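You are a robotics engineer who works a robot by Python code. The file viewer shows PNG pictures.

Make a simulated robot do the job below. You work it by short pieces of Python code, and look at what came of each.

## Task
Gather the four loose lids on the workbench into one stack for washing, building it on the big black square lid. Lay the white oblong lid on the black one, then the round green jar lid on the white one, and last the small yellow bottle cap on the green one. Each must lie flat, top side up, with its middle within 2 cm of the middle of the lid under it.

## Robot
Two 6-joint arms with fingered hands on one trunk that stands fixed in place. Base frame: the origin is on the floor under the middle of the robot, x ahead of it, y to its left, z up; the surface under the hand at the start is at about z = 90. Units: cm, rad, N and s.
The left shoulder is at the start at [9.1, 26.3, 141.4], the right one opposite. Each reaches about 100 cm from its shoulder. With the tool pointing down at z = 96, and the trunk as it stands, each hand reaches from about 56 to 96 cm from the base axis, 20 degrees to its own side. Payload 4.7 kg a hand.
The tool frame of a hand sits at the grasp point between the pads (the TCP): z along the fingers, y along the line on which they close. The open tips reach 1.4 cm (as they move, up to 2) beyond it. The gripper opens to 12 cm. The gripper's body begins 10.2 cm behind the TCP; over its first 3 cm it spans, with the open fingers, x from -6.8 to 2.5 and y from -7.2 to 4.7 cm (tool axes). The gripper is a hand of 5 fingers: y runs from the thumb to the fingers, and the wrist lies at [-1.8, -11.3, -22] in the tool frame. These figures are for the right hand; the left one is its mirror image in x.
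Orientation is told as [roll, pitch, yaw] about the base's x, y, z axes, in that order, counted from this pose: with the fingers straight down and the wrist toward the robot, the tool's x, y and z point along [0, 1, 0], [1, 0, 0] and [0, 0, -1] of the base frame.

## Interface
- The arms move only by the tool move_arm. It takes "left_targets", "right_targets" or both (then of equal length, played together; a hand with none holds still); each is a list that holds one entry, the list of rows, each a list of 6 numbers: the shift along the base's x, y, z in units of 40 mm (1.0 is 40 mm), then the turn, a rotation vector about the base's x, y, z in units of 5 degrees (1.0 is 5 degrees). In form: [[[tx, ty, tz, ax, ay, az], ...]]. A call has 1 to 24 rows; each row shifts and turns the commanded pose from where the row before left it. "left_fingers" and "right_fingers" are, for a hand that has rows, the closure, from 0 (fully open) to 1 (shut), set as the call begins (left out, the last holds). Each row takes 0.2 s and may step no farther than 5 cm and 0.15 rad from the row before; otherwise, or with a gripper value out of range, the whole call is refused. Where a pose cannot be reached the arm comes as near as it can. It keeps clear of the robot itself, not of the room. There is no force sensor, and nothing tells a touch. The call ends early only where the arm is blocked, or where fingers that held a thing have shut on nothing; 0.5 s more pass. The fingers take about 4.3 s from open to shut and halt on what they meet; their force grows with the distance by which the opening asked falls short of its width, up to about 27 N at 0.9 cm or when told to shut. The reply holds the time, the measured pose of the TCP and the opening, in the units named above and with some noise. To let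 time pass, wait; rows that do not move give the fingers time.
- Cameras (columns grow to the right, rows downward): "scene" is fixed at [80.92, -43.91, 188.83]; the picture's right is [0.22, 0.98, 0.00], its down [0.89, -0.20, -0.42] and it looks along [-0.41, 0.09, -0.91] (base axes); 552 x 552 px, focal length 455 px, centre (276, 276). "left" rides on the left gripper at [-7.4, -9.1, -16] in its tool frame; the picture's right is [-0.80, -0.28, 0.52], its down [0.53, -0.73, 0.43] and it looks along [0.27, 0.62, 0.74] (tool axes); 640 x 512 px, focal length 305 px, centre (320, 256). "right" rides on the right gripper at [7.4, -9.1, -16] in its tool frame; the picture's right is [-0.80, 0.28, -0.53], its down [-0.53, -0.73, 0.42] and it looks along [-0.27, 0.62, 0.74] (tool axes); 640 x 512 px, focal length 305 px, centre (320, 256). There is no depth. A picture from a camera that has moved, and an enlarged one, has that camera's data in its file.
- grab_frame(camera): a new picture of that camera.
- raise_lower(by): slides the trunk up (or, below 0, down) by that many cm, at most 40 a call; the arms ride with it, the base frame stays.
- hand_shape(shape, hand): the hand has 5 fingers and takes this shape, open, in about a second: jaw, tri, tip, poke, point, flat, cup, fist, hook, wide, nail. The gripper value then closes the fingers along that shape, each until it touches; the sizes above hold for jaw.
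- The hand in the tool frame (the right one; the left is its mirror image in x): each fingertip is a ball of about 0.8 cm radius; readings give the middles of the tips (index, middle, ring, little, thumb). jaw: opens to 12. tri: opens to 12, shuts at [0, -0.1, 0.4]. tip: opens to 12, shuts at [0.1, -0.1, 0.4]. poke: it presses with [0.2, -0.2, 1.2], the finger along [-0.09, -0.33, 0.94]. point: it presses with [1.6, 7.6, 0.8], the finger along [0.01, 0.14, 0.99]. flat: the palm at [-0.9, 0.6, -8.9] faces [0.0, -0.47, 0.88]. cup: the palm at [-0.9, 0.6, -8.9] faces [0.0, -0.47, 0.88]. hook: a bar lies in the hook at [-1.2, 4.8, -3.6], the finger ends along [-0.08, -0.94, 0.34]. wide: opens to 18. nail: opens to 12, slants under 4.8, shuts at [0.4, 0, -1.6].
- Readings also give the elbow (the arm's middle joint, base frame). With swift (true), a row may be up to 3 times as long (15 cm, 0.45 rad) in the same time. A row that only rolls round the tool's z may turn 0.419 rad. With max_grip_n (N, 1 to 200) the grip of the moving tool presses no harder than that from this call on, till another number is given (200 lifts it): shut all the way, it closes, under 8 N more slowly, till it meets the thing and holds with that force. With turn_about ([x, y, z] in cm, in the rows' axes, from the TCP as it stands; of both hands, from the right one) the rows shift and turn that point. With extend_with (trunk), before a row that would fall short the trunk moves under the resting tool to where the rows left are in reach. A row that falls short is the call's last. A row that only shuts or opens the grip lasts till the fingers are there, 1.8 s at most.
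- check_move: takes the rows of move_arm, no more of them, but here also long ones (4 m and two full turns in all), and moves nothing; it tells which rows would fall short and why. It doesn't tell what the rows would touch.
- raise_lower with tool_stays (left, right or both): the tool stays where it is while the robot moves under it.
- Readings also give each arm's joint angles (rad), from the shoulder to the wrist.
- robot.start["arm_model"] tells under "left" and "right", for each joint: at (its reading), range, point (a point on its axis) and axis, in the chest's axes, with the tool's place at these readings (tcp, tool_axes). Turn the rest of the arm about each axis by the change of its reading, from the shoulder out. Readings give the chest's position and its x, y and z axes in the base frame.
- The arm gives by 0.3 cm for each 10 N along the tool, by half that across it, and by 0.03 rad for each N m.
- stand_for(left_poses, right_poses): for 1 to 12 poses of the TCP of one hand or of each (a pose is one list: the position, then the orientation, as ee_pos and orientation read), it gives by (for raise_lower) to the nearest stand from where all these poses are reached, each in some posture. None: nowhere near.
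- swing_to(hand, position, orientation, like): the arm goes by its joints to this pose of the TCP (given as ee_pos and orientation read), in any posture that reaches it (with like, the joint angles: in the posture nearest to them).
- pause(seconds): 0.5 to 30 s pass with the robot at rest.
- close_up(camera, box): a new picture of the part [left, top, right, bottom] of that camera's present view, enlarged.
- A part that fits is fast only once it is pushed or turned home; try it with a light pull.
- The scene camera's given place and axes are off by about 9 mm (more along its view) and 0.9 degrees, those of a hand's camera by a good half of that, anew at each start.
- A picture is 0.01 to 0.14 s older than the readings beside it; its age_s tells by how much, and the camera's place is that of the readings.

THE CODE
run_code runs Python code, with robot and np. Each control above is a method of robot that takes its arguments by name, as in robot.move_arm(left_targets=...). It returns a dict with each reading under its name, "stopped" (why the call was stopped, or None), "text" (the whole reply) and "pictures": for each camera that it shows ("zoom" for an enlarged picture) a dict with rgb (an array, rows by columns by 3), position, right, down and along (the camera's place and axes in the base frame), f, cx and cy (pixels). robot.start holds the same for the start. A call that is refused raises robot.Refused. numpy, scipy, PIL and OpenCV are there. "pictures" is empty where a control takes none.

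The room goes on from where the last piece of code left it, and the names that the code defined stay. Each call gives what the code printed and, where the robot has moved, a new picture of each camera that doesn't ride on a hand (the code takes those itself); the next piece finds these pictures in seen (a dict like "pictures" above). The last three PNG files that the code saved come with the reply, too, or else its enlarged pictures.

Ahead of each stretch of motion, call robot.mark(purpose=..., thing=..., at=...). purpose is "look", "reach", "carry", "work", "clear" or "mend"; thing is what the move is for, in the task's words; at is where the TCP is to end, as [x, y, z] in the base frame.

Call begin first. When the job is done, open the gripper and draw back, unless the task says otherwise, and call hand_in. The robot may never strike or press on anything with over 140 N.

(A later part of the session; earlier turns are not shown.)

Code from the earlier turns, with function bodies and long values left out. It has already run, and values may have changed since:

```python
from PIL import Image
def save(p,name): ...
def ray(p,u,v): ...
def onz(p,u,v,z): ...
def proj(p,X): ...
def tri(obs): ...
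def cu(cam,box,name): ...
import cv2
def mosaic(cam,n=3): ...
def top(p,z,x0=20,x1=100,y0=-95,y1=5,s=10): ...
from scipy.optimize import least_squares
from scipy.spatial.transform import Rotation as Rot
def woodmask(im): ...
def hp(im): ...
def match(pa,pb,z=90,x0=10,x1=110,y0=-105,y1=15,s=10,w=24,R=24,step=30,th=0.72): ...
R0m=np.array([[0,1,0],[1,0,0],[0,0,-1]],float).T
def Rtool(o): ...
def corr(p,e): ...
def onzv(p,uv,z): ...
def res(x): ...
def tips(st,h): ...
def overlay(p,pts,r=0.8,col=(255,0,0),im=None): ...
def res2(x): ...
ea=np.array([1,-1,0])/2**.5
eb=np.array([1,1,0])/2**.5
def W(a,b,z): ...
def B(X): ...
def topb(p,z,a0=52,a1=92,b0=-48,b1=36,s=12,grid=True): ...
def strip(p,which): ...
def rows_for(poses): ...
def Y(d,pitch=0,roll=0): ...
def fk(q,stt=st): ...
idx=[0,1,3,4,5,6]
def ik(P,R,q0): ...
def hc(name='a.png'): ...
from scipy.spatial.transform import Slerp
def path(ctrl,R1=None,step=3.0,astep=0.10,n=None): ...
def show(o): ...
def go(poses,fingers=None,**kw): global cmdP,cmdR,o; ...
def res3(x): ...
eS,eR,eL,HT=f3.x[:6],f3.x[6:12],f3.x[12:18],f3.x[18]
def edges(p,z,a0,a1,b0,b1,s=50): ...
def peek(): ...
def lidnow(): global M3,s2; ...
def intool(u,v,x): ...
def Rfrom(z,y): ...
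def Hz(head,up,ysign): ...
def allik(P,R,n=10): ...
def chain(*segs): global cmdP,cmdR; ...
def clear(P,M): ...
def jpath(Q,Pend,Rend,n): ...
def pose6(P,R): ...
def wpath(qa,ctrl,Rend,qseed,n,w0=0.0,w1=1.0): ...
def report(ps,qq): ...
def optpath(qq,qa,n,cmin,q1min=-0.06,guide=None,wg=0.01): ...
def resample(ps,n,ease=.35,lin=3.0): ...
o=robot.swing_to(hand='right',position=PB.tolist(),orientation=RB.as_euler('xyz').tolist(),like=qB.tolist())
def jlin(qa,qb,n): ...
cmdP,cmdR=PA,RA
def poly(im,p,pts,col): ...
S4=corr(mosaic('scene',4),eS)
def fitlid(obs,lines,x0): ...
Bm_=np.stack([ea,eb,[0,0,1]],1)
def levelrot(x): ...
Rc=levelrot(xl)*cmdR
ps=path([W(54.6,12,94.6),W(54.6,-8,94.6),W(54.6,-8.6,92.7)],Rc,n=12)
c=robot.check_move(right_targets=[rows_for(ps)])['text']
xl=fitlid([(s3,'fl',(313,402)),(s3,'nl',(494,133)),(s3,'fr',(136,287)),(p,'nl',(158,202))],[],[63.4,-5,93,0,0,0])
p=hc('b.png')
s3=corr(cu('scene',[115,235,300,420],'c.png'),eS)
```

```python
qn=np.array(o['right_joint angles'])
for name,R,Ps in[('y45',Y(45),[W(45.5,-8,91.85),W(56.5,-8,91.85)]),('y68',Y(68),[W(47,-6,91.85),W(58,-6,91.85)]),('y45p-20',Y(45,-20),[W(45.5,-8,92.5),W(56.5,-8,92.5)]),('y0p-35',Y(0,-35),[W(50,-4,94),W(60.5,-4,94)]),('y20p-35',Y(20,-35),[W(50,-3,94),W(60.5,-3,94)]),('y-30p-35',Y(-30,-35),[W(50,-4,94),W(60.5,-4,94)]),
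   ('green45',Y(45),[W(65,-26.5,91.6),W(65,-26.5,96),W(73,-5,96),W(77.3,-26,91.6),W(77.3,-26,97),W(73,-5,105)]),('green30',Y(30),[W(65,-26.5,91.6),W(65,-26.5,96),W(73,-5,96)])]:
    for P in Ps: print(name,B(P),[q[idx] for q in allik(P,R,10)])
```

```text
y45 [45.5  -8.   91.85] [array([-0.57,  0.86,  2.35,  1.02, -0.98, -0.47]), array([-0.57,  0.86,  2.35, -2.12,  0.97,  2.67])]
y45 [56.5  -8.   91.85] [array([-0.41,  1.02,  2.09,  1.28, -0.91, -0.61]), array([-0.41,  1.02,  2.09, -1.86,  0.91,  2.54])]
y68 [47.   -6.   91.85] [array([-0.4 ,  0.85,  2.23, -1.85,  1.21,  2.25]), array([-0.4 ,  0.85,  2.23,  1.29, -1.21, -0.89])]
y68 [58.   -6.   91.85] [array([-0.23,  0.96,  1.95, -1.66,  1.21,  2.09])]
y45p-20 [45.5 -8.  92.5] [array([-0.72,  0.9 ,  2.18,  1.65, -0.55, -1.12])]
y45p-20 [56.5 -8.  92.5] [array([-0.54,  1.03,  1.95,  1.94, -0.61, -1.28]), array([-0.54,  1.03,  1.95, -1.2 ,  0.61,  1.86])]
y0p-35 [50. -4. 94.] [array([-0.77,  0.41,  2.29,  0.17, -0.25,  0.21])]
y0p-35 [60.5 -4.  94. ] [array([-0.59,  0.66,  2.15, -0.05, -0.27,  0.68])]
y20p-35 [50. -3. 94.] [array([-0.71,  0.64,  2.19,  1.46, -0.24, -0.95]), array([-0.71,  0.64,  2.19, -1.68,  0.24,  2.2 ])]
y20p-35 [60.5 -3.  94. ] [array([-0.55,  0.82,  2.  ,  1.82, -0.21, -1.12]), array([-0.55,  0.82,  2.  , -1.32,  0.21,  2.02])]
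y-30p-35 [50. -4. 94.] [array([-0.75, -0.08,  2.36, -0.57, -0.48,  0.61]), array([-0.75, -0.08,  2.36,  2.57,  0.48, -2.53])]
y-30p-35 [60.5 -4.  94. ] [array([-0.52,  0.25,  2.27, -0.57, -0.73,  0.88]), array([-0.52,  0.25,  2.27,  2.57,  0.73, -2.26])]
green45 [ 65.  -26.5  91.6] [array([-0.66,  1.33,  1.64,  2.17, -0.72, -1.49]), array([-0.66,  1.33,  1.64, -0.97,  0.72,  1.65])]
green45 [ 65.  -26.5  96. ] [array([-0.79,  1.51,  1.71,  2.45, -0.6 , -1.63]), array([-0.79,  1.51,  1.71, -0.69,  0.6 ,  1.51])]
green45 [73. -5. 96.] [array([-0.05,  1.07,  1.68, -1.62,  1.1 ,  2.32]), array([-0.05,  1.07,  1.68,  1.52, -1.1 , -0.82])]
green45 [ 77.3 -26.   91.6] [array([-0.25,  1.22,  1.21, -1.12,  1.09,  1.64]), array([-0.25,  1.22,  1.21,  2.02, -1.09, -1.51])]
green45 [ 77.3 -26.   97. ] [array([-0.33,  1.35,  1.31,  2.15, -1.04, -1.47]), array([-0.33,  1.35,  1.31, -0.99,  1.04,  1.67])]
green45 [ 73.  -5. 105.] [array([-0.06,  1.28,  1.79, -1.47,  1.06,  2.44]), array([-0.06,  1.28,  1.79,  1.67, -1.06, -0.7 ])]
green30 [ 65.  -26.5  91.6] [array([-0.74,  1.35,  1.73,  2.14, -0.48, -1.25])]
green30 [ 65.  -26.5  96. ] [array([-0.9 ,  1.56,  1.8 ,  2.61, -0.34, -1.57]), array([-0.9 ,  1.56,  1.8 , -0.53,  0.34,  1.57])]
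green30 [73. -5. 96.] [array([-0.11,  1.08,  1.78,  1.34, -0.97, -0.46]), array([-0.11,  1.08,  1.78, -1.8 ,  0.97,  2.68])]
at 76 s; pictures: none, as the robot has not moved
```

```python
def mkHP(w):
    h=w/2+.9;return np.array([[.7,h,.5,1],[-3.3,h,0,1],[-5.1,h,-1.5,1],[0,-h,.3,1.2],[0,-h*.7-2.5,-2,1.4],[0,-4.5,-8,2.5],[-2,h*.5+4,-5,2.5],[-2,1,-11,5],[-1.8,-11.3,-22,6.5],[7.4,-9.1,-16,3]])
def clear2(P,M,w):
    H=mkHP(w);X=B(P+H[:,:3]@M.T);r=H[:,3];d=[]
    for l_,h_ in(([57.3,-99,0],[200,99,89.9]),([51.3,-13.1,90.9],[76.4,3.4,92])):
        d.append((np.linalg.norm(np.maximum(np.maximum(np.array(l_)-X,X-np.array(h_)),0),axis=1)-r).min())
    return round(float(min(d)),1)
Rpush=Y(62.5,1.5,0);n=22
Pp=path([W(41,-9.5,91.6),W(43.5,-7,92),W(46.8,-5.35,92.15)],n=200);sl=Slerp([0,1],Rot.concatenate([cmdR,Rpush]))
Pd=np.array([cmdP]+[p_ for p_,_ in Pp]);sd=np.r_[0,np.cumsum(np.linalg.norm(np.diff(Pd,axis=0),axis=1))];print(sd[-1],(Rpush*cmdR.inv()).magnitude())
ss=np.r_[0.7,2.2,4.2,6.2,7.8,np.linspace(8.9,sd[-1],n-5)]
wr=np.r_[0,0,0.1,.35,.7,[1]*(n-8),.8,.5,.25];wr=np.clip(np.cumsum(wr)/wr.sum(),0,1)
ps=[(np.array([np.interp(s_,sd,Pd[:,i]) for i in range(3)]),sl(w_)) for s_,w_ in zip(ss,wr)]
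q=qn
for i,((P,R),r) in enumerate(zip(ps,np.array(rows_for(ps)))):
    q,e=ik(P,R,q);print(B(P),q[idx],round(e,1),clear2(P,R.as_matrix()@R0m,min(8,3.7+.5*i)),round(np.radians(np.linalg.norm(r[3:])*5),3))
print(robot.check_move(right_targets=[rows_for(ps+[(W(58.1,-5.4,92.15),Rpush),(W(65,-26.5,96),Y(45))])])['text'])
```

```text
14.69270104946803 2.228938832237238
[54.3  -8.6  91.55] [-0.39  0.15  1.2   0.37  1.63 -0.28] 0.0 0.7 0.0
[52.8  -8.68 91.56] [-0.41  0.13  1.21  0.35  1.63 -0.28] 0.0 1.0 0.0
[50.81 -8.75 91.58] [-0.45  0.11  1.24  0.32  1.63 -0.28] 0.0 1.2 0.013
[48.81 -8.75 91.61] [-0.5   0.09  1.29  0.27  1.6  -0.28] 0.0 1.8 0.047
[47.21 -8.67 91.65] [-0.57  0.09  1.36  0.21  1.51 -0.27] 0.0 3.1 0.093
[46.12 -8.54 91.69] [-0.64  0.11  1.46  0.14  1.38 -0.24] 0.0 4.2 0.133
[45.76 -8.48 91.7 ] [-0.7   0.14  1.55  0.08  1.24 -0.21] 0.0 4.7 0.133
[45.41 -8.4  91.72] [-0.75  0.18  1.64  0.02  1.11 -0.17] 0.0 5.2 0.133
[45.06 -8.29 91.74] [-0.8   0.22  1.74 -0.05  0.97 -0.11] 0.0 5.6 0.133
[44.73 -8.15 91.77] [-0.84  0.27  1.83 -0.13  0.82 -0.04] 0.0 5.8 0.133
[44.44 -7.95 91.81] [-0.87  0.33  1.92 -0.23  0.68  0.07] 0.0 5.7 0.133
[44.25 -7.65 91.86] [-0.88  0.39  2.   -0.37  0.55  0.23] 0.0 5.5 0.133
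[44.27 -7.3  91.91] [-0.88  0.46  2.08 -0.61  0.43  0.5 ] 0.0 5.1 0.133
[44.44 -6.98 91.96] [-0.87  0.53  2.15 -0.98  0.35  0.92] 0.0 4.6 0.133
[44.68 -6.72 92.  ] [-0.84  0.61  2.21 -1.44  0.35  1.44] 0.0 4.1 0.133
[44.95 -6.48 92.03] [-0.79  0.69  2.26 -1.78  0.43  1.86] 0.0 3.6 0.133
[45.24 -6.26 92.05] [-0.73  0.76  2.29 -1.95  0.57  2.1 ] 0.0 3.1 0.133
[45.54 -6.06 92.08] [-0.66  0.81  2.31 -2.    0.73  2.25] 0.0 2.7 0.133
[45.85 -5.87 92.1 ] [-0.57  0.84  2.32 -2.    0.91  2.33] 0.0 2.2 0.133
[46.16 -5.69 92.12] [-0.49  0.84  2.31 -1.98  1.06  2.37] 0.0 1.6 0.107
[46.48 -5.52 92.13] [-0.43  0.83  2.29 -1.96  1.16  2.39] 0.0 1.2 0.067
[46.8  -5.35 92.15] [-0.4   0.83  2.28 -1.95  1.22  2.39] 0.0 0.9 0.033
every row is in reach
right fingertips at the last pose, as now bent (base frame): [[28.7, -62.4, 95.5], [30.1, -63.7, 95.5], [31.6, -65.1, 95.9], [33.0, -66.3, 97.5], [25.4, -66.6, 95.7]]
at 76 s; pictures: scene
```

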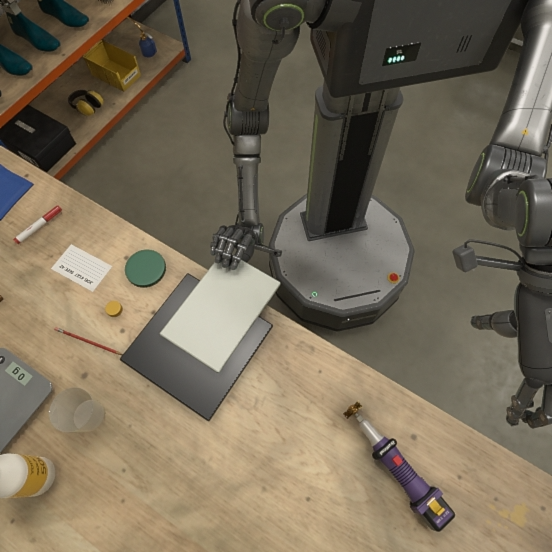

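```python
robot.mark(purpose='reach',thing='white oblong lid',at=W(46.8,-5.35,92.15).tolist())
go(ps,fingers=0.555)
p=hc('b.png');s3=corr(cu('scene',[115,235,300,420],'c.png'),eS)
Image.fromarray(topb(s3,91.7,45,92,-22,12,16)).save('c.png')
```

```text
t 80.8 stopped None tcp(b) [46.85 -5.15 92.17] cmd [46.8  -5.35 92.15] ori [0.002, 0.027, 1.09] w 8.02 q [-0.4, 0.829, 0.0, 2.29, -1.955, 1.216, 2.402]
[[44.73, -0.75, 91.52], [46.62, -0.21, 91.57], [48.52, 0.49, 91.87], [50.25, 1.3, 93.48], [48.38, -9.95, 91.83]]
[[0.7, 4.85, 0.52], [-1.27, 4.8, 0.47], [-3.29, 4.89, 0.16], [-5.18, 5.1, -1.46], [-0.03, -5.02, 0.48]]
at 81 s; pictures: scene, b.png, c.png
```

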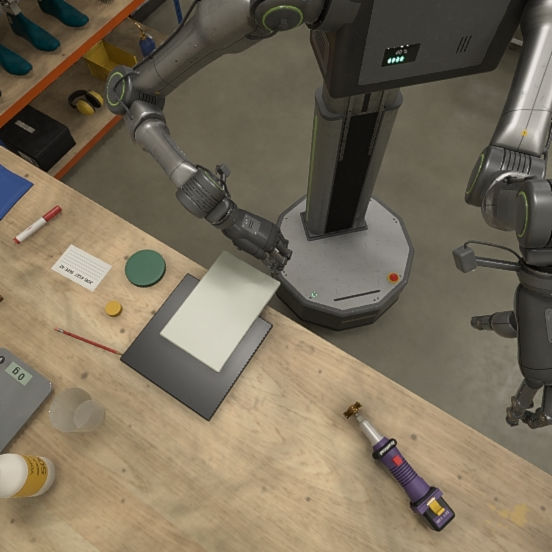

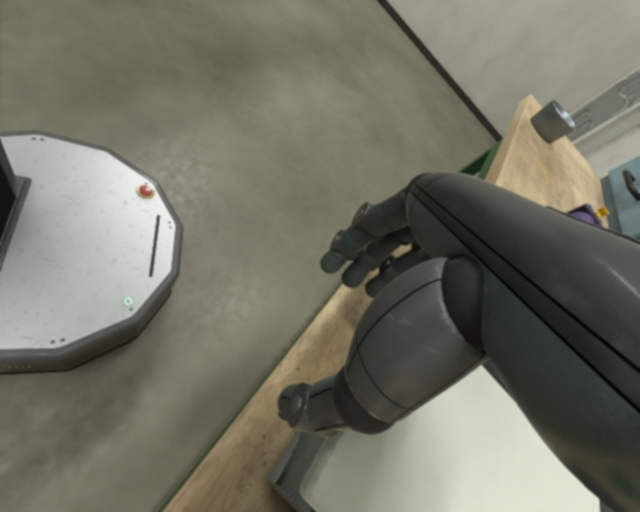

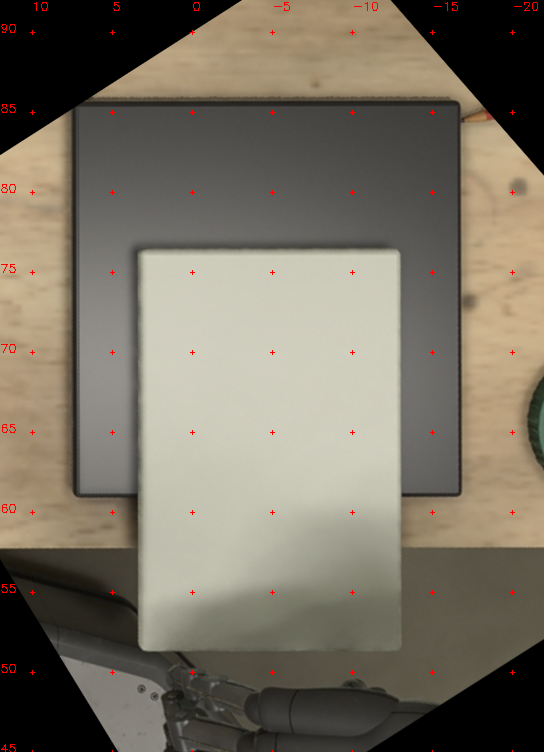

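```python
robot.mark(purpose='work',thing='white oblong lid',at=W(58.0,-5.5,92.25).tolist())
go(path([W(58.0,-5.5,92.25)],Y(62.7,1.3,0),n=11))
p=hc('b.png');s3=corr(cu('scene',[100,235,300,435],'c.png'),eS)
Image.fromarray(topb(s3,91.7,52,92,-35,12,16)).save('c.png')
```

```text
t 83.4 stopped None tcp(b) [58.09 -5.47 92.21] cmd [58.   -5.5  92.25] ori [0.002, 0.025, 1.09] w 8.02 q [-0.246, 0.963, 0.0, 2.009, -1.737, 1.173, 2.243]
[[55.97, -1.06, 91.57], [57.86, -0.52, 91.62], [59.76, 0.18, 91.92], [61.49, 0.99, 93.53], [59.63, -10.26, 91.86]]
[[0.7, 4.85, 0.52], [-1.27, 4.8, 0.47], [-3.29, 4.89, 0.16], [-5.18, 5.1, -1.46], [-0.03, -5.02, 0.48]]
at 83 s; pictures: scene, b.png, c.png
```

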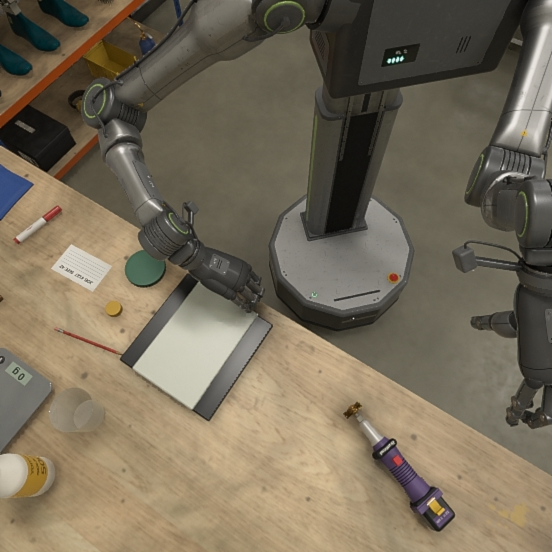

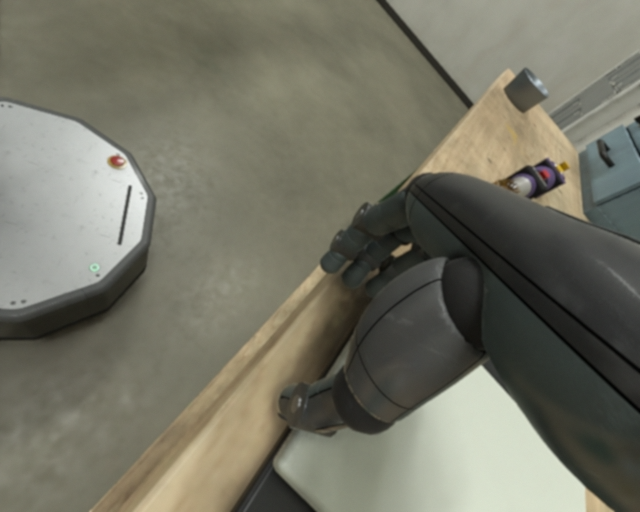

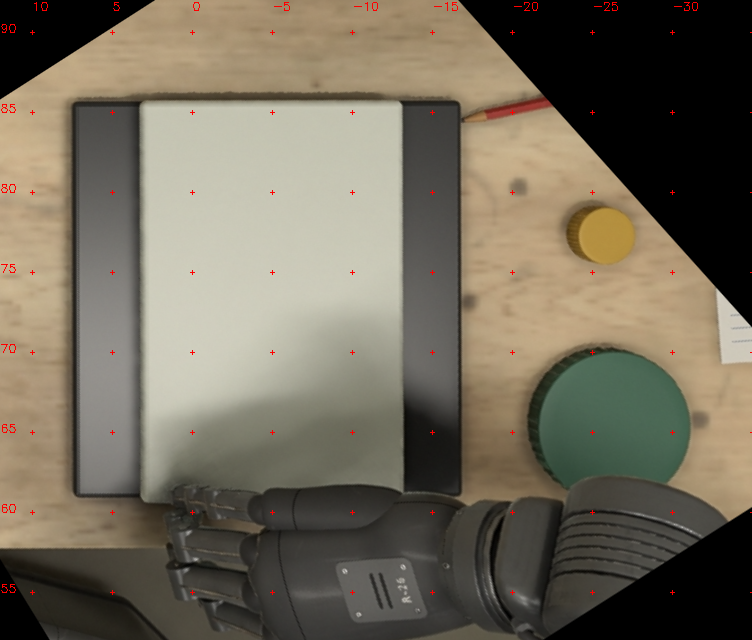

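```python
def cyl(im,p,a,b,r,z0,z1):
    t=np.linspace(0,2*np.pi,80)
    for z,c in((z0,(255,0,0)),(z1,(0,0,255))):poly(im,p,[W(a+r*np.cos(x),b+r*np.sin(x),z) for x in t],c)
def crop(p,box,k):
    q=dict(p);q['rgb']=cv2.resize(p['rgb'][box[1]:box[3],box[0]:box[2]],None,fx=k,fy=k,interpolation=cv2.INTER_CUBIC);q['f']=p['f']*k;q['cx']=(p['cx']-box[0])*k;q['cy']=(p['cy']-box[1])*k;return q
def mask(p,kind):
    h=cv2.cvtColor(cv2.GaussianBlur(p['rgb'],(0,0),1),cv2.COLOR_RGB2HSV).astype(int);c=cv2.GaussianBlur(p['rgb'],(0,0),1).astype(int)
    m=((c[...,0]<105)&(c[...,1]>c[...,0]-6)&(c[...,1]>c[...,2]+6)) if kind=='g' else ((h[...,1]>140)&(h[...,0]>14)&(h[...,0]<30))
    cs,_=cv2.findContours(m.astype(np.uint8),cv2.RETR_EXTERNAL,cv2.CHAIN_APPROX_NONE);return max(cs,key=cv2.contourArea)[:,0]+.5
def fitcyl(p,kind,x0,z0):
    pts=mask(p,kind);D=np.stack([np.cos(np.linspace(0,6.28,36)),np.sin(np.linspace(0,6.28,36))]);sup=(pts@D).max(0)+.3;t=np.linspace(0,2*np.pi,200)
    def r(x):
        X=np.array([W(x[0]+x[2]*np.cos(u),x[1]+x[2]*np.sin(u),z) for u in t for z in(z0,z0+x[3])]);return (proj(p,X)@D).max(0)-sup
    s=least_squares(r,x0,loss='soft_l1');im=p['rgb'].copy();cyl(im,p,*s.x[:3],z0,z0+s.x[3]);print(kind,s.x,np.std(s.fun));return s.x,im
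G,i1=fitcyl(crop(S4,(480,980,690,1170),3),'g',[65,-26,4.7,1.5],89.85)
Yc,i2=fitcyl(crop(S4,(410,1185,505,1280),6),'y',[77,-26,1.7,1.5],89.85)
Image.fromarray(np.hstack([i1,i2])).save('a.png')
```

```text
g [ 65.17 -26.65   4.84   1.21] 0.7084456814922631
y [ 77.25 -26.09   1.79   1.43] 0.9545026860943706
at 83 s; pictures: a.png
```

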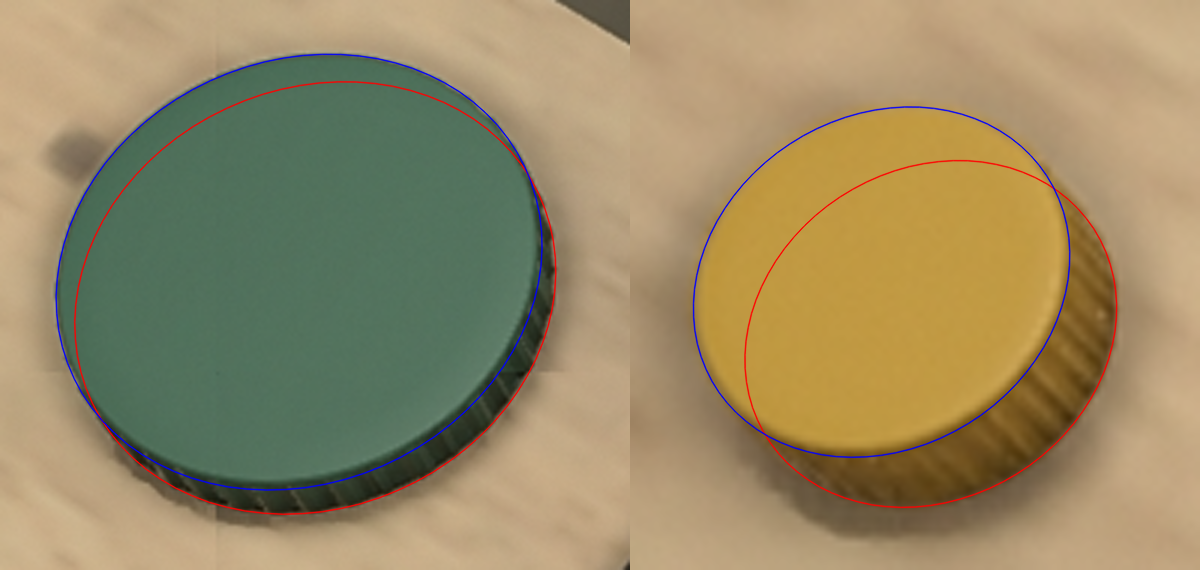

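```python
robot.mark(purpose='reach',thing='round green jar lid',at=W(64.8,-26.6,91.75).tolist())
ps=path([W(56,-6,97.5),W(64.8,-26.6,100),W(64.8,-26.6,93.2)],Y(45,0,0),n=13)
c=robot.check_move(right_targets=[rows_for(ps)])['text'];print(c);print([B(P).round(1).tolist() for P,_ in ps])
if c.startswith('every'):
    go(ps,fingers=0.36)
    p=hc('b.png');im=overlay(p,tips(o,'right'));cyl(im,p,*G[:3],89.85,91.1);Image.fromarray(im).save('b.png')
```

```text
every row is in reach
right fingertips at the last pose, as now bent (base frame): [[30.0, -60.7, 92.7], [31.4, -62.1, 92.7], [32.9, -63.5, 93.1], [34.3, -64.6, 94.7], [23.6, -68.1, 92.8]]
[[57.8, -5.8, 93.1], [57.7, -6.8, 94.3], [58.0, -8.4, 95.3], [58.6, -10.3, 96.1], [59.3, -12.6, 96.7], [60.2, -15.0, 97.1], [61.1, -17.5, 97.3], [62.1, -19.9, 97.3], [63.0, -22.2, 97.0], [63.8, -24.2, 96.4], [64.4, -25.7, 95.4], [64.7, -26.4, 94.2], [64.8, -26.6, 93.2]]
t 86.9 stopped None tcp(b) [ 64.93 -26.82  93.31] cmd [ 64.8 -26.6  93.2] ori [0.003, 0.007, 0.782] w 11.37 q [-0.731, 1.419, 0.0, 1.695, -0.855, 0.646, 1.602]
[[64.29, -20.31, 92.78], [66.35, -20.24, 92.78], [68.28, -20.2, 93.25], [70.09, -20.32, 95.36], [64.89, -33.55, 93.02]]
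[[0.66, 6.51, 0.49], [-1.4, 6.59, 0.48], [-3.32, 6.63, 0.0], [-5.13, 6.5, -2.11], [0.02, -6.73, 0.34]]
at 87 s; pictures: scene, b.png
```

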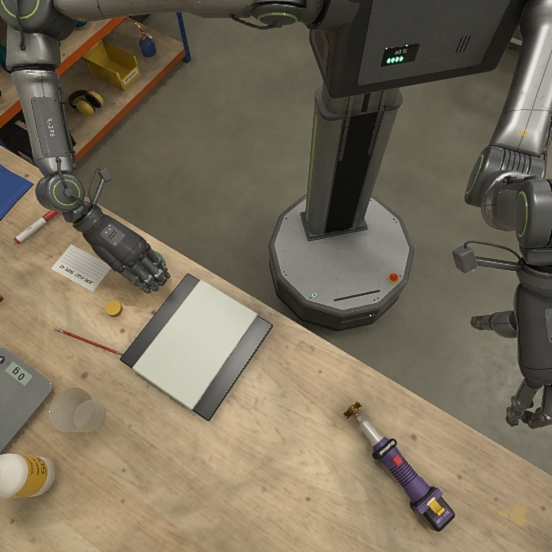

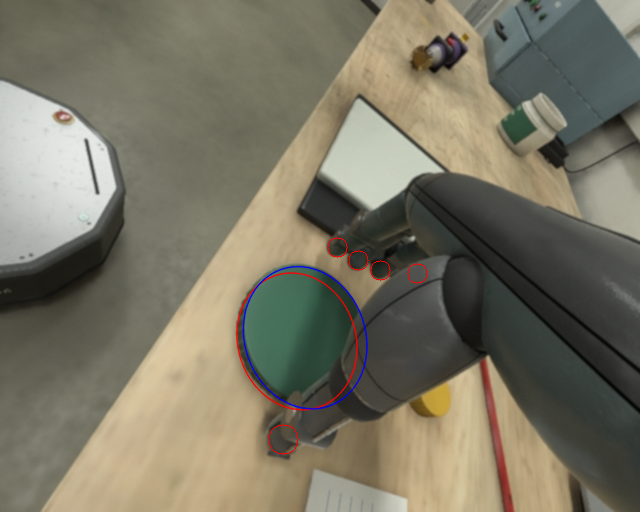

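```python
def handoffset(M):
    m=match(M,S4,z=HT,x0=0,x1=80,y0=-105,y1=-25,w=14,R=14,step=14,th=.8)
    def sh(x):
        q=corr(M,np.r_[0,0,0,x[3:]]);q['position']=q['position']+x[:3];return q
    s=least_squares(lambda x:np.r_[((onzv(sh(x),m[:,:2],HT)-onzv(S4,m[:,2:4],HT))[:,:2]/.05).ravel(),x[3:]/.003],np.zeros(6),loss='soft_l1')
    tcp=np.array(o['right_ee_pos']);C=np.stack([M['right'],M['down'],M['along']],1)
    d=s.x[:3]+np.cross(C@s.x[3:],tcp-M['position']);print(len(m),'true tcp - read',B(d),s.x[3:]*1000,np.median(abs(s.fun)));return sh(s.x)
M5=corr(mosaic('right',2),eR);M5c=handoffset(M5)
q=crop(M5c,(440,440,940,940),2);im=q['rgb'].copy();cyl(im,q,*G[:3],89.85,91.1);cyl(im,q,*Yc[:3],89.85,91.3);Image.fromarray(im).save('a.png')
```

```text
87 true tcp - read [ 0.12 -0.15  0.15] [ 2.44 -1.63 -1.24] 0.30128807743722064
at 87 s; pictures: a.png
```

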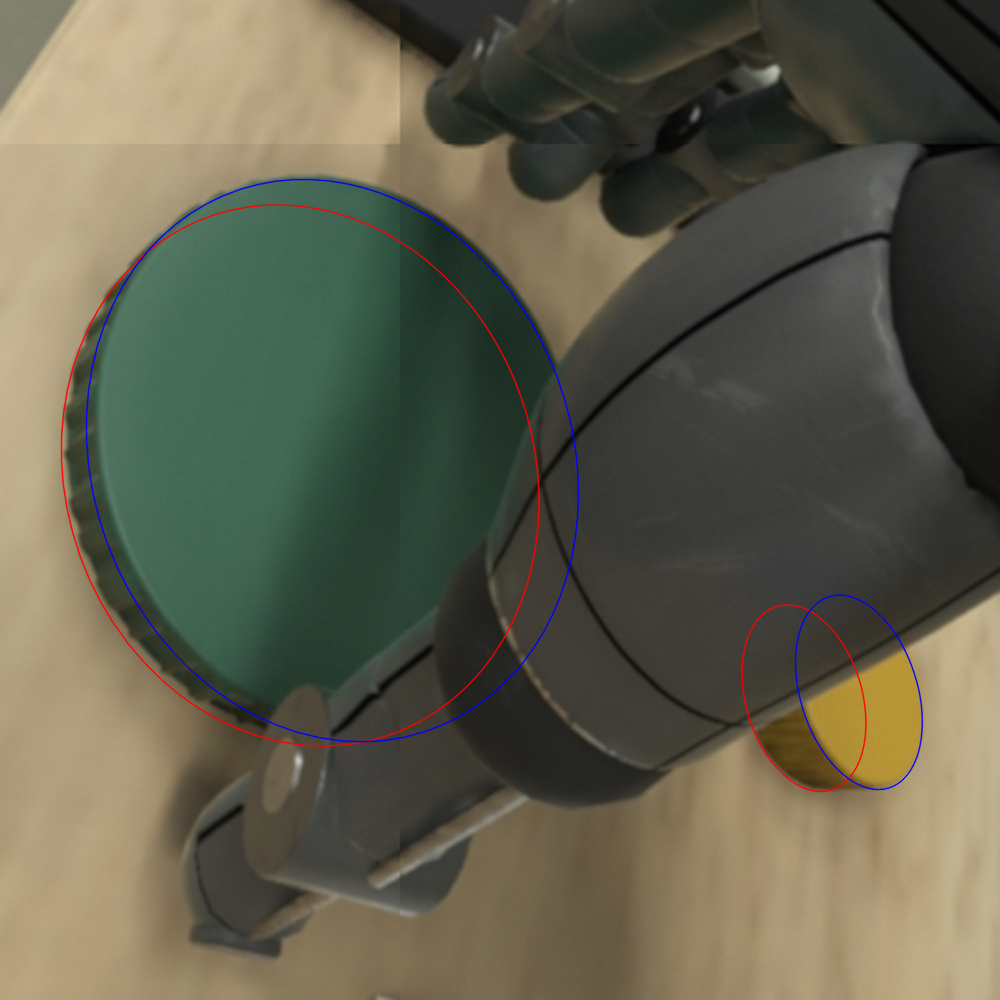

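```python
go(path([W(64.7,-26.3,91.52)],Y(45,-.2,0),n=3))
go([(cmdP,cmdR)]*4,fingers=1,max_grip_n=14)
p=corr(cu('right',[180,210,500,466],'b.png'),eR)
```

```text
t 88.0 stopped None tcp(b) [ 64.83 -26.31  91.56] cmd [ 64.7  -26.3   91.52] ori [0.001, -0.007, 0.784] w 11.37 q [-0.681, 1.346, 0.0, 1.667, -0.941, 0.688, 1.635]
[[64.18, -19.8, 91.12], [66.24, -19.72, 91.12], [68.16, -19.69, 91.6], [69.98, -19.83, 93.71], [64.8, -33.04, 91.17]]
[[0.66, 6.51, 0.49], [-1.4, 6.59, 0.48], [-3.32, 6.63, 0.0], [-5.13, 6.5, -2.11], [0.02, -6.73, 0.34]]
t 89.9 stopped None tcp(b) [ 64.81 -26.3   91.58] cmd [ 64.7  -26.3   91.52] ori [0.001, -0.007, 0.784] w 9.16 q [-0.682, 1.346, 0.0, 1.669, -0.941, 0.688, 1.635]
[[63.99, -20.69, 91.17], [66.04, -20.72, 91.16], [68.13, -21.21, 91.69], [69.93, -21.09, 93.1], [64.81, -31.39, 91.12]]
[[0.83, 5.61, 0.45], [-1.22, 5.58, 0.46], [-3.31, 5.1, -0.08], [-5.11, 5.23, -1.49], [0.0, -5.09, 0.42]]
at 90 s; pictures: scene, b.png
```

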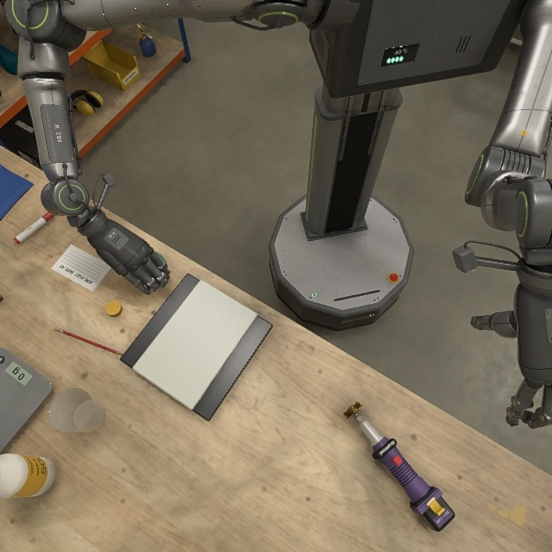

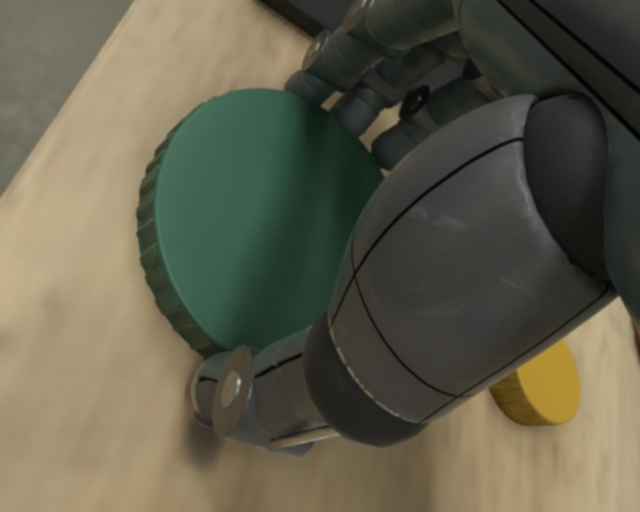

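```python
robot.mark(purpose='carry',thing='round green jar lid',at=W(72.8,-5.25,93.8).tolist())
p0=p
go([(cmdP+[0,0,d],cmdR) for d in (0.3,1.0,2.0,3.1,4.0)])
p=corr(cu('right',[180,210,500,466],'b.png'),eR)
```

```text
t 91.4 stopped None tcp(b) [ 64.71 -26.11  95.38] cmd [ 64.7  -26.3   95.52] ori [0.001, -0.007, 0.784] w 9.16 q [-0.801, 1.508, 0.0, 1.738, -0.695, 0.579, 1.511]
[[64.08, -20.48, 94.95], [65.94, -20.53, 94.96], [68.03, -21.01, 95.49], [69.83, -20.89, 96.9], [64.71, -31.19, 94.92]]
[[0.64, 5.62, 0.47], [-1.22, 5.58, 0.46], [-3.31, 5.1, -0.08], [-5.11, 5.23, -1.49], [0.0, -5.09, 0.42]]
at 91 s; pictures: scene, b.png
```

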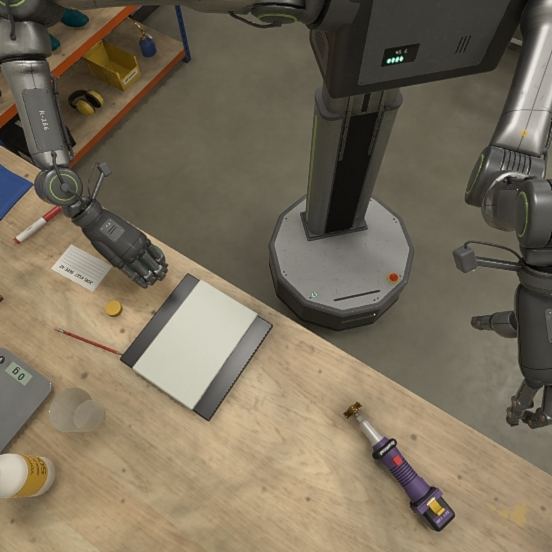

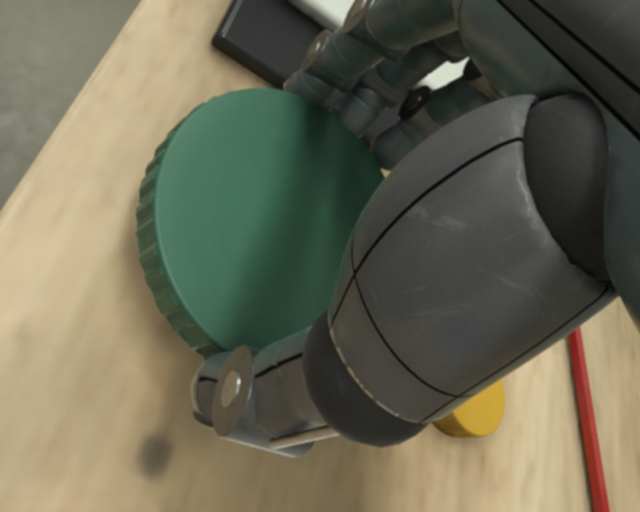

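```python
ps=path([W(65.5,-24,97.2),W(72.95,-5.2,98),W(72.95,-5.2,94.2)],n=12)+[(W(72.95,-5.2,93.85),cmdR)]
c=robot.check_move(right_targets=[rows_for(ps)])['text'];print(c)
if c.startswith('every'):
    go(ps)
    p=hc('a.png');im=p['rgb'].copy();cyl(im,p,73.15,-4.95,4.8,91.95,93.25);poly(im,p,[W(60.6,3.2,91.8),W(60.6,-13.1,91.8),W(85.7,-13.1,91.8),W(85.7,3.2,91.8),W(60.6,3.2,91.8)],(0,255,0));Image.fromarray(im).save('a.png')
    p=corr(cu('right',[180,210,500,466],'b.png'),eR)
```

```text
every row is in reach
right fingertips at the last pose, as now bent (base frame): [[51.5, -50.8, 93.3], [52.9, -52.2, 93.3], [53.9, -54.0, 93.8], [55.3, -55.2, 95.4], [44.4, -58.8, 93.4]]
t 94.5 stopped None tcp(b) [72.81 -4.89 93.94] cmd [72.95 -5.2  93.85] ori [0.001, -0.007, 0.784] w 9.18 q [-0.063, 1.04, 0.0, 1.669, -1.635, 1.086, 2.3]
[[72.18, 0.74, 93.51], [74.04, 0.7, 93.52], [76.13, 0.21, 94.05], [77.93, 0.33, 95.46], [72.81, -10.01, 93.54]]
[[0.64, 5.62, 0.47], [-1.22, 5.58, 0.46], [-3.31, 5.1, -0.08], [-5.11, 5.23, -1.49], [-0.01, -5.13, 0.36]]
at 95 s; pictures: scene, a.png, b.png
```

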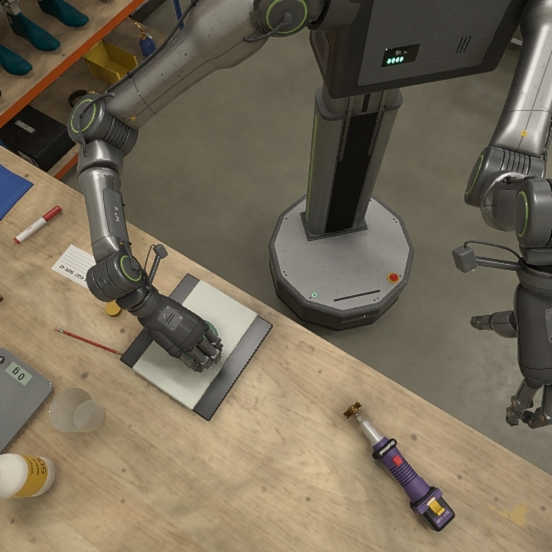

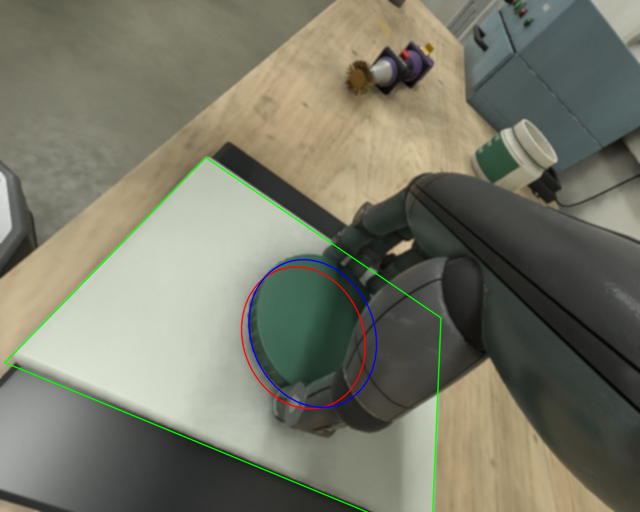

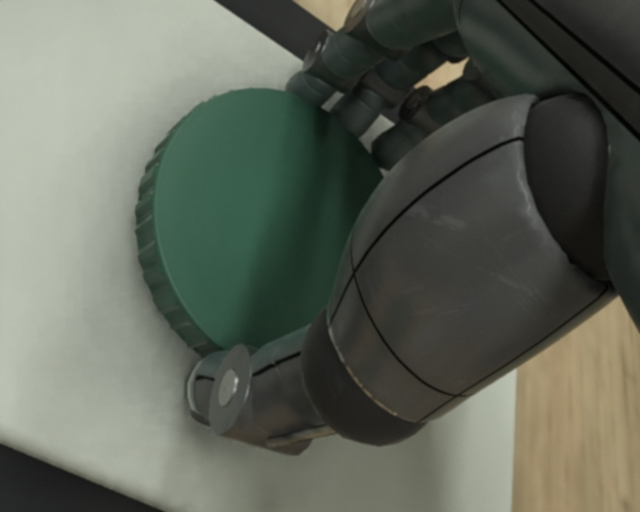

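```python
go([(W(72.95,-5.35,93.68),cmdR)])
robot.mark(purpose='clear',thing='round green jar lid',at=W(72.95,-5.35,97).tolist())
go([(cmdP,cmdR)]*2,fingers=0.375)
p=corr(cu('right',[180,210,500,466],'a.png'),eR)
if o['right_grip_width']>10.6:
    robot.mark(purpose='reach',thing='small yellow bottle cap',at=W(76.9,-26,91.7).tolist())
    ps=path([W(72.95,-5.2,100.5),W(76.85,-25.9,100),W(76.85,-25.9,94)],n=12)
    c=robot.check_move(right_targets=[rows_for(ps)])['text'];print(c);print([B(P).round(1).tolist() for P,_ in ps])
```

```text
t 95.2 stopped None tcp(b) [72.99 -5.03 94.04] cmd [72.95 -5.35 93.68] ori [0.001, -0.007, 0.784] w 9.19 q [-0.066, 1.042, 0.0, 1.665, -1.632, 1.084, 2.293]
[[72.35, 0.59, 93.61], [74.21, 0.55, 93.62], [76.3, 0.06, 94.15], [78.11, 0.18, 95.56], [73.0, -10.13, 93.62]]
[[0.64, 5.62, 0.47], [-1.22, 5.58, 0.46], [-3.31, 5.1, -0.08], [-5.11, 5.23, -1.49], [-0.02, -5.1, 0.38]]
t 96.8 stopped None tcp(b) [72.98 -5.27 93.74] cmd [72.95 -5.35 93.68] ori [0.001, -0.007, 0.784] w 11.23 q [-0.066, 1.04, 0.0, 1.663, -1.632, 1.082, 2.292]
[[72.24, 1.17, 93.33], [74.41, 1.27, 93.27], [76.3, 1.29, 93.73], [78.04, 0.71, 95.68], [72.96, -11.84, 93.37]]
[[0.75, 6.43, 0.46], [-1.42, 6.54, 0.51], [-3.31, 6.56, 0.05], [-5.05, 6.0, -1.9], [0.01, -6.57, 0.32]]
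every row is in reach
right fingertips at the last pose, as now bent (base frame): [[40.2, -67.6, 93.5], [41.7, -69.0, 93.5], [43.1, -70.4, 93.9], [43.9, -71.9, 95.9], [31.5, -77.3, 93.6]]
[[73.0, -5.5, 94.7], [73.1, -6.3, 96.1], [73.5, -8.0, 97.2], [73.9, -10.2, 98.0], [74.4, -12.8, 98.5], [74.9, -15.5, 98.6], [75.4, -18.2, 98.5], [75.9, -20.7, 98.1], [76.3, -23.0, 97.3], [76.6, -24.7, 96.3], [76.8, -25.7, 95.0], [76.8, -25.9, 94.0]]
at 97 s; pictures: scene, a.png
```

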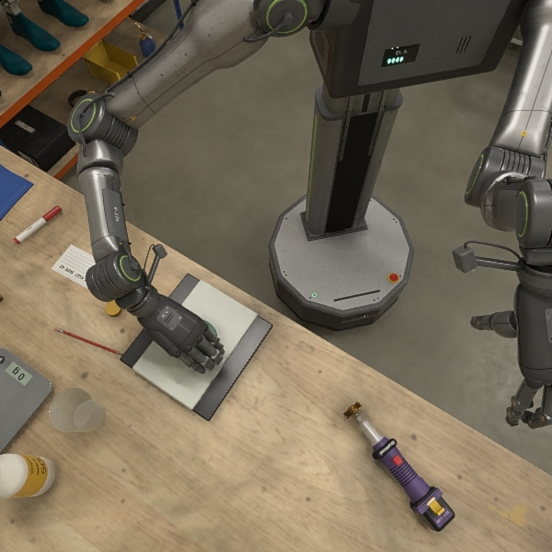

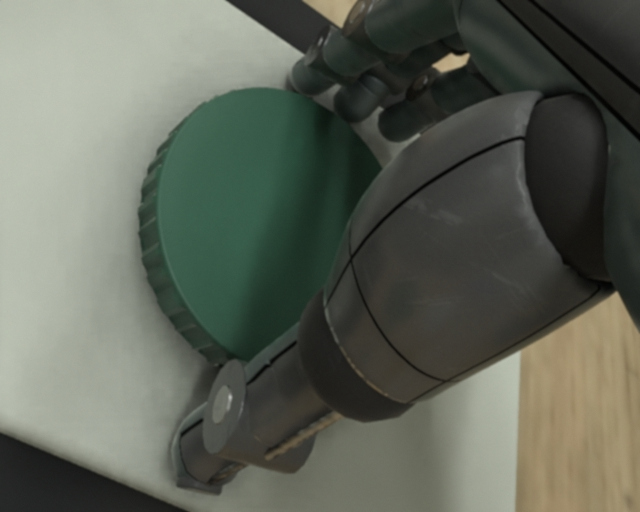

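```python
ps=path([W(72.95,-5.2,97),W(73,-5.5,99),W(76.85,-25.9,99),W(76.85,-25.9,94)],n=12)
go(ps)
M6=corr(mosaic('right',2),eR);M6c=handoffset(M6)
q=crop(M6c,(440,440,940,940),2);im=q['rgb'].copy();cyl(im,q,*Yc[:3],89.85,91.3);Image.fromarray(im).save('a.png')
s5=corr(cu('scene',[165,318,225,378],'b.png'),eS);G2,im=fitcyl(s5,'g',[73,-5,4.8,1.3],91.95);Image.fromarray(im).save('b.png')
```

```text
t 99.7 stopped None tcp(b) [ 76.86 -25.77  94.03] cmd [ 76.85 -25.9   94.  ] ori [0.001, -0.009, 0.784] w 11.23 q [-0.326, 1.293, 0.0, 1.311, -1.037, 1.03, 1.663]
[[76.12, -19.33, 93.63], [78.29, -19.22, 93.58], [80.18, -19.21, 94.04], [81.92, -19.79, 95.98], [76.84, -32.33, 93.65]]
[[0.75, 6.43, 0.46], [-1.42, 6.54, 0.51], [-3.31, 6.56, 0.05], [-5.05, 6.0, -1.9], [0.01, -6.57, 0.32]]
130 true tcp - read [ 0.1  -0.18  0.06] [ 2.39  1.7  -0.07] 0.30096881228587335
g [73.43 -4.91  4.9   1.25] 2.0794946070360556
at 100 s; pictures: scene, a.png, b.png
```

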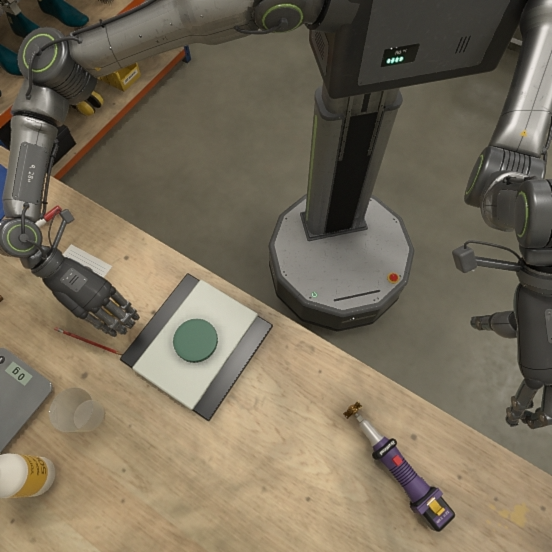

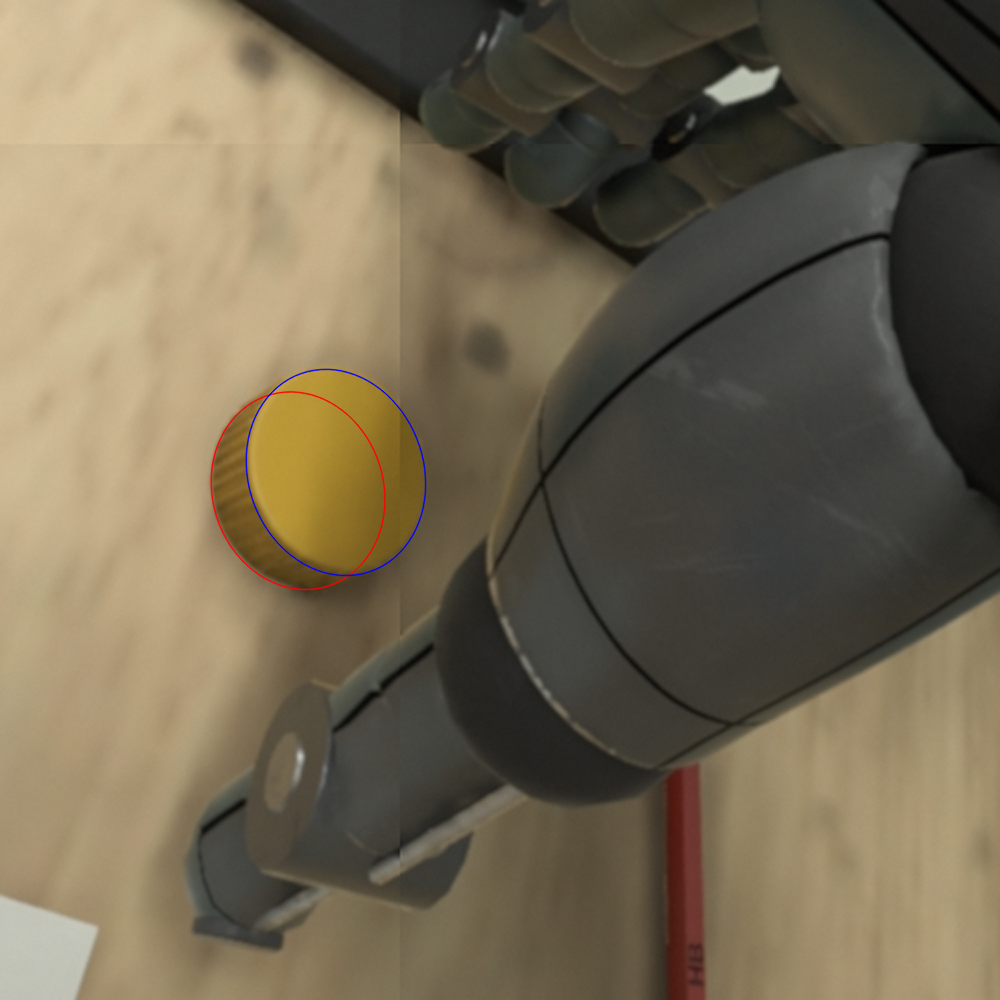

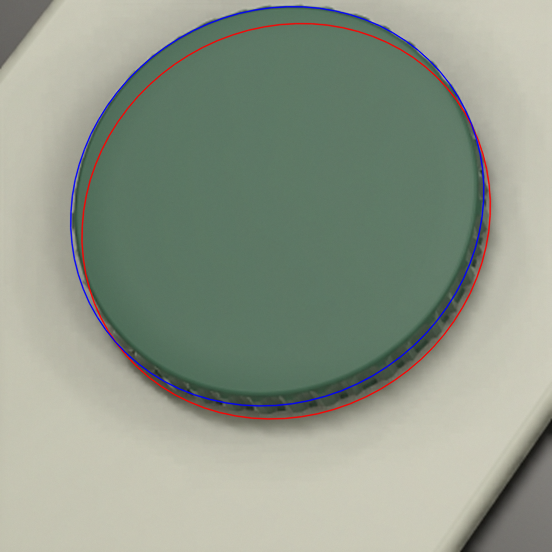

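```python
go(path([W(76.85,-25.95,91.75)],n=5),fingers=0.71)
go([(cmdP,cmdR)]*3,fingers=1,max_grip_n=9)
p=corr(cu('right',[180,210,500,466],'b.png'),eR)
```

```text
t 101.2 stopped None tcp(b) [ 77.   -25.88  91.76] cmd [ 76.85 -25.95  91.75] ori [0.001, -0.007, 0.784] w 5.4 q [-0.29, 1.239, 0.0, 1.262, -1.087, 1.054, 1.642]
[[76.38, -22.46, 91.27], [78.32, -22.43, 91.26], [80.27, -22.35, 91.64], [82.12, -22.09, 93.26], [77.03, -29.44, 91.47]]
[[0.63, 3.42, 0.51], [-1.31, 3.45, 0.52], [-3.26, 3.53, 0.14], [-5.11, 3.81, -1.48], [-0.03, -3.56, 0.27]]
t 103.7 stopped None tcp(b) [ 77.01 -25.87  91.78] cmd [ 76.85 -25.95  91.75] ori [0.001, -0.007, 0.784] w 2.61 q [-0.29, 1.239, 0.0, 1.262, -1.087, 1.054, 1.642]
[[76.37, -23.89, 91.26], [78.22, -23.86, 91.34], [80.33, -24.28, 91.65], [82.09, -24.16, 93.3], [77.11, -28.49, 91.39]]
[[0.64, 1.98, 0.53], [-1.21, 2.01, 0.45], [-3.32, 1.6, 0.14], [-5.08, 1.73, -1.51], [-0.1, -2.62, 0.37]]
at 104 s; pictures: scene, b.png
```

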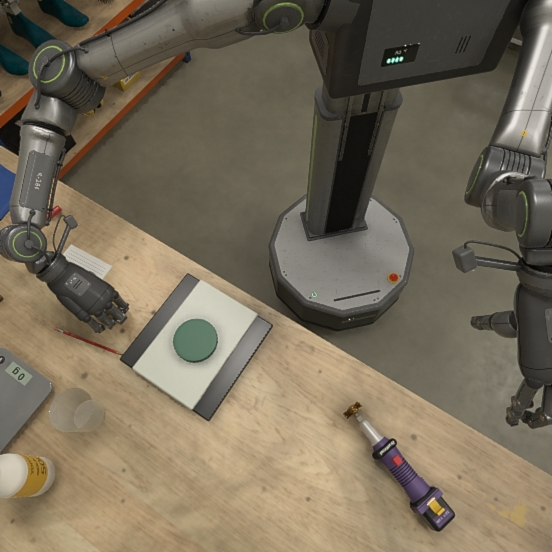

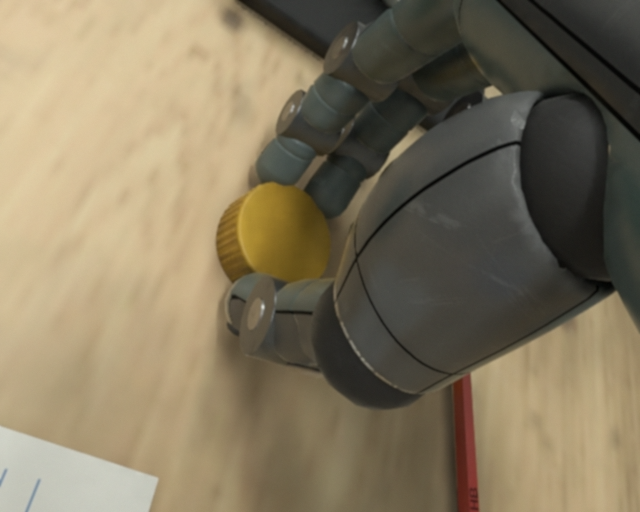

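```python
robot.mark(purpose='carry',thing='small yellow bottle cap',at=W(73.15,-5.0,95.35).tolist())
ps=path([W(76.85,-25.95,97),W(76.5,-23,99.5),W(73.15,-5.0,99.5),W(73.15,-5.0,95.8)],n=15)+[(W(73.15,-5.0,95.35),cmdR)]
c=robot.check_move(right_targets=[rows_for(ps)])['text'];print(c);print([B(P).round(1).tolist() for P,_ in ps])
if c.startswith('every'):
    go(ps)
    p=corr(cu('right',[180,210,500,466],'b.png'),eR);im=p['rgb'].copy();cyl(im,p,73.4,-4.9,1.79,93.3,94.75);cyl(im,p,73.4,-4.9,4.8,92,93.3);Image.fromarray(im).save('b.png')
```

```text
every row is in reach
right fingertips at the last pose, as now bent (base frame): [[49.2, -53.3, 94.8], [50.6, -54.7, 94.8], [51.7, -56.5, 95.2], [53.1, -57.6, 96.8], [46.5, -57.2, 94.9]]
[[76.8, -25.9, 92.6], [76.8, -25.8, 93.9], [76.8, -25.5, 95.5], [76.6, -24.5, 97.1], [76.4, -22.7, 98.2], [76.0, -20.6, 98.7], [75.6, -18.2, 99.0], [75.1, -15.9, 99.1], [74.7, -13.5, 99.2], [74.3, -11.3, 99.1], [73.9, -9.2, 98.8], [73.6, -7.4, 98.3], [73.3, -6.0, 97.6], [73.2, -5.2, 96.6], [73.1, -5.0, 95.8], [73.1, -5.0, 95.4]]
t 107.3 stopped None tcp(b) [73.24 -4.79 95.52] cmd [73.15 -5.   95.35] ori [0.001, -0.009, 0.784] w 2.59 q [-0.058, 1.07, 0.0, 1.686, -1.616, 1.086, 2.323]
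[[72.6, -2.8, 95.01], [74.45, -2.77, 95.09], [76.56, -3.19, 95.39], [78.32, -3.08, 97.04], [73.33, -7.37, 95.09]]
[[0.64, 1.98, 0.53], [-1.21, 2.01, 0.45], [-3.32, 1.6, 0.14], [-5.08, 1.73, -1.51], [-0.1, -2.59, 0.41]]
at 107 s; pictures: scene, b.png
```

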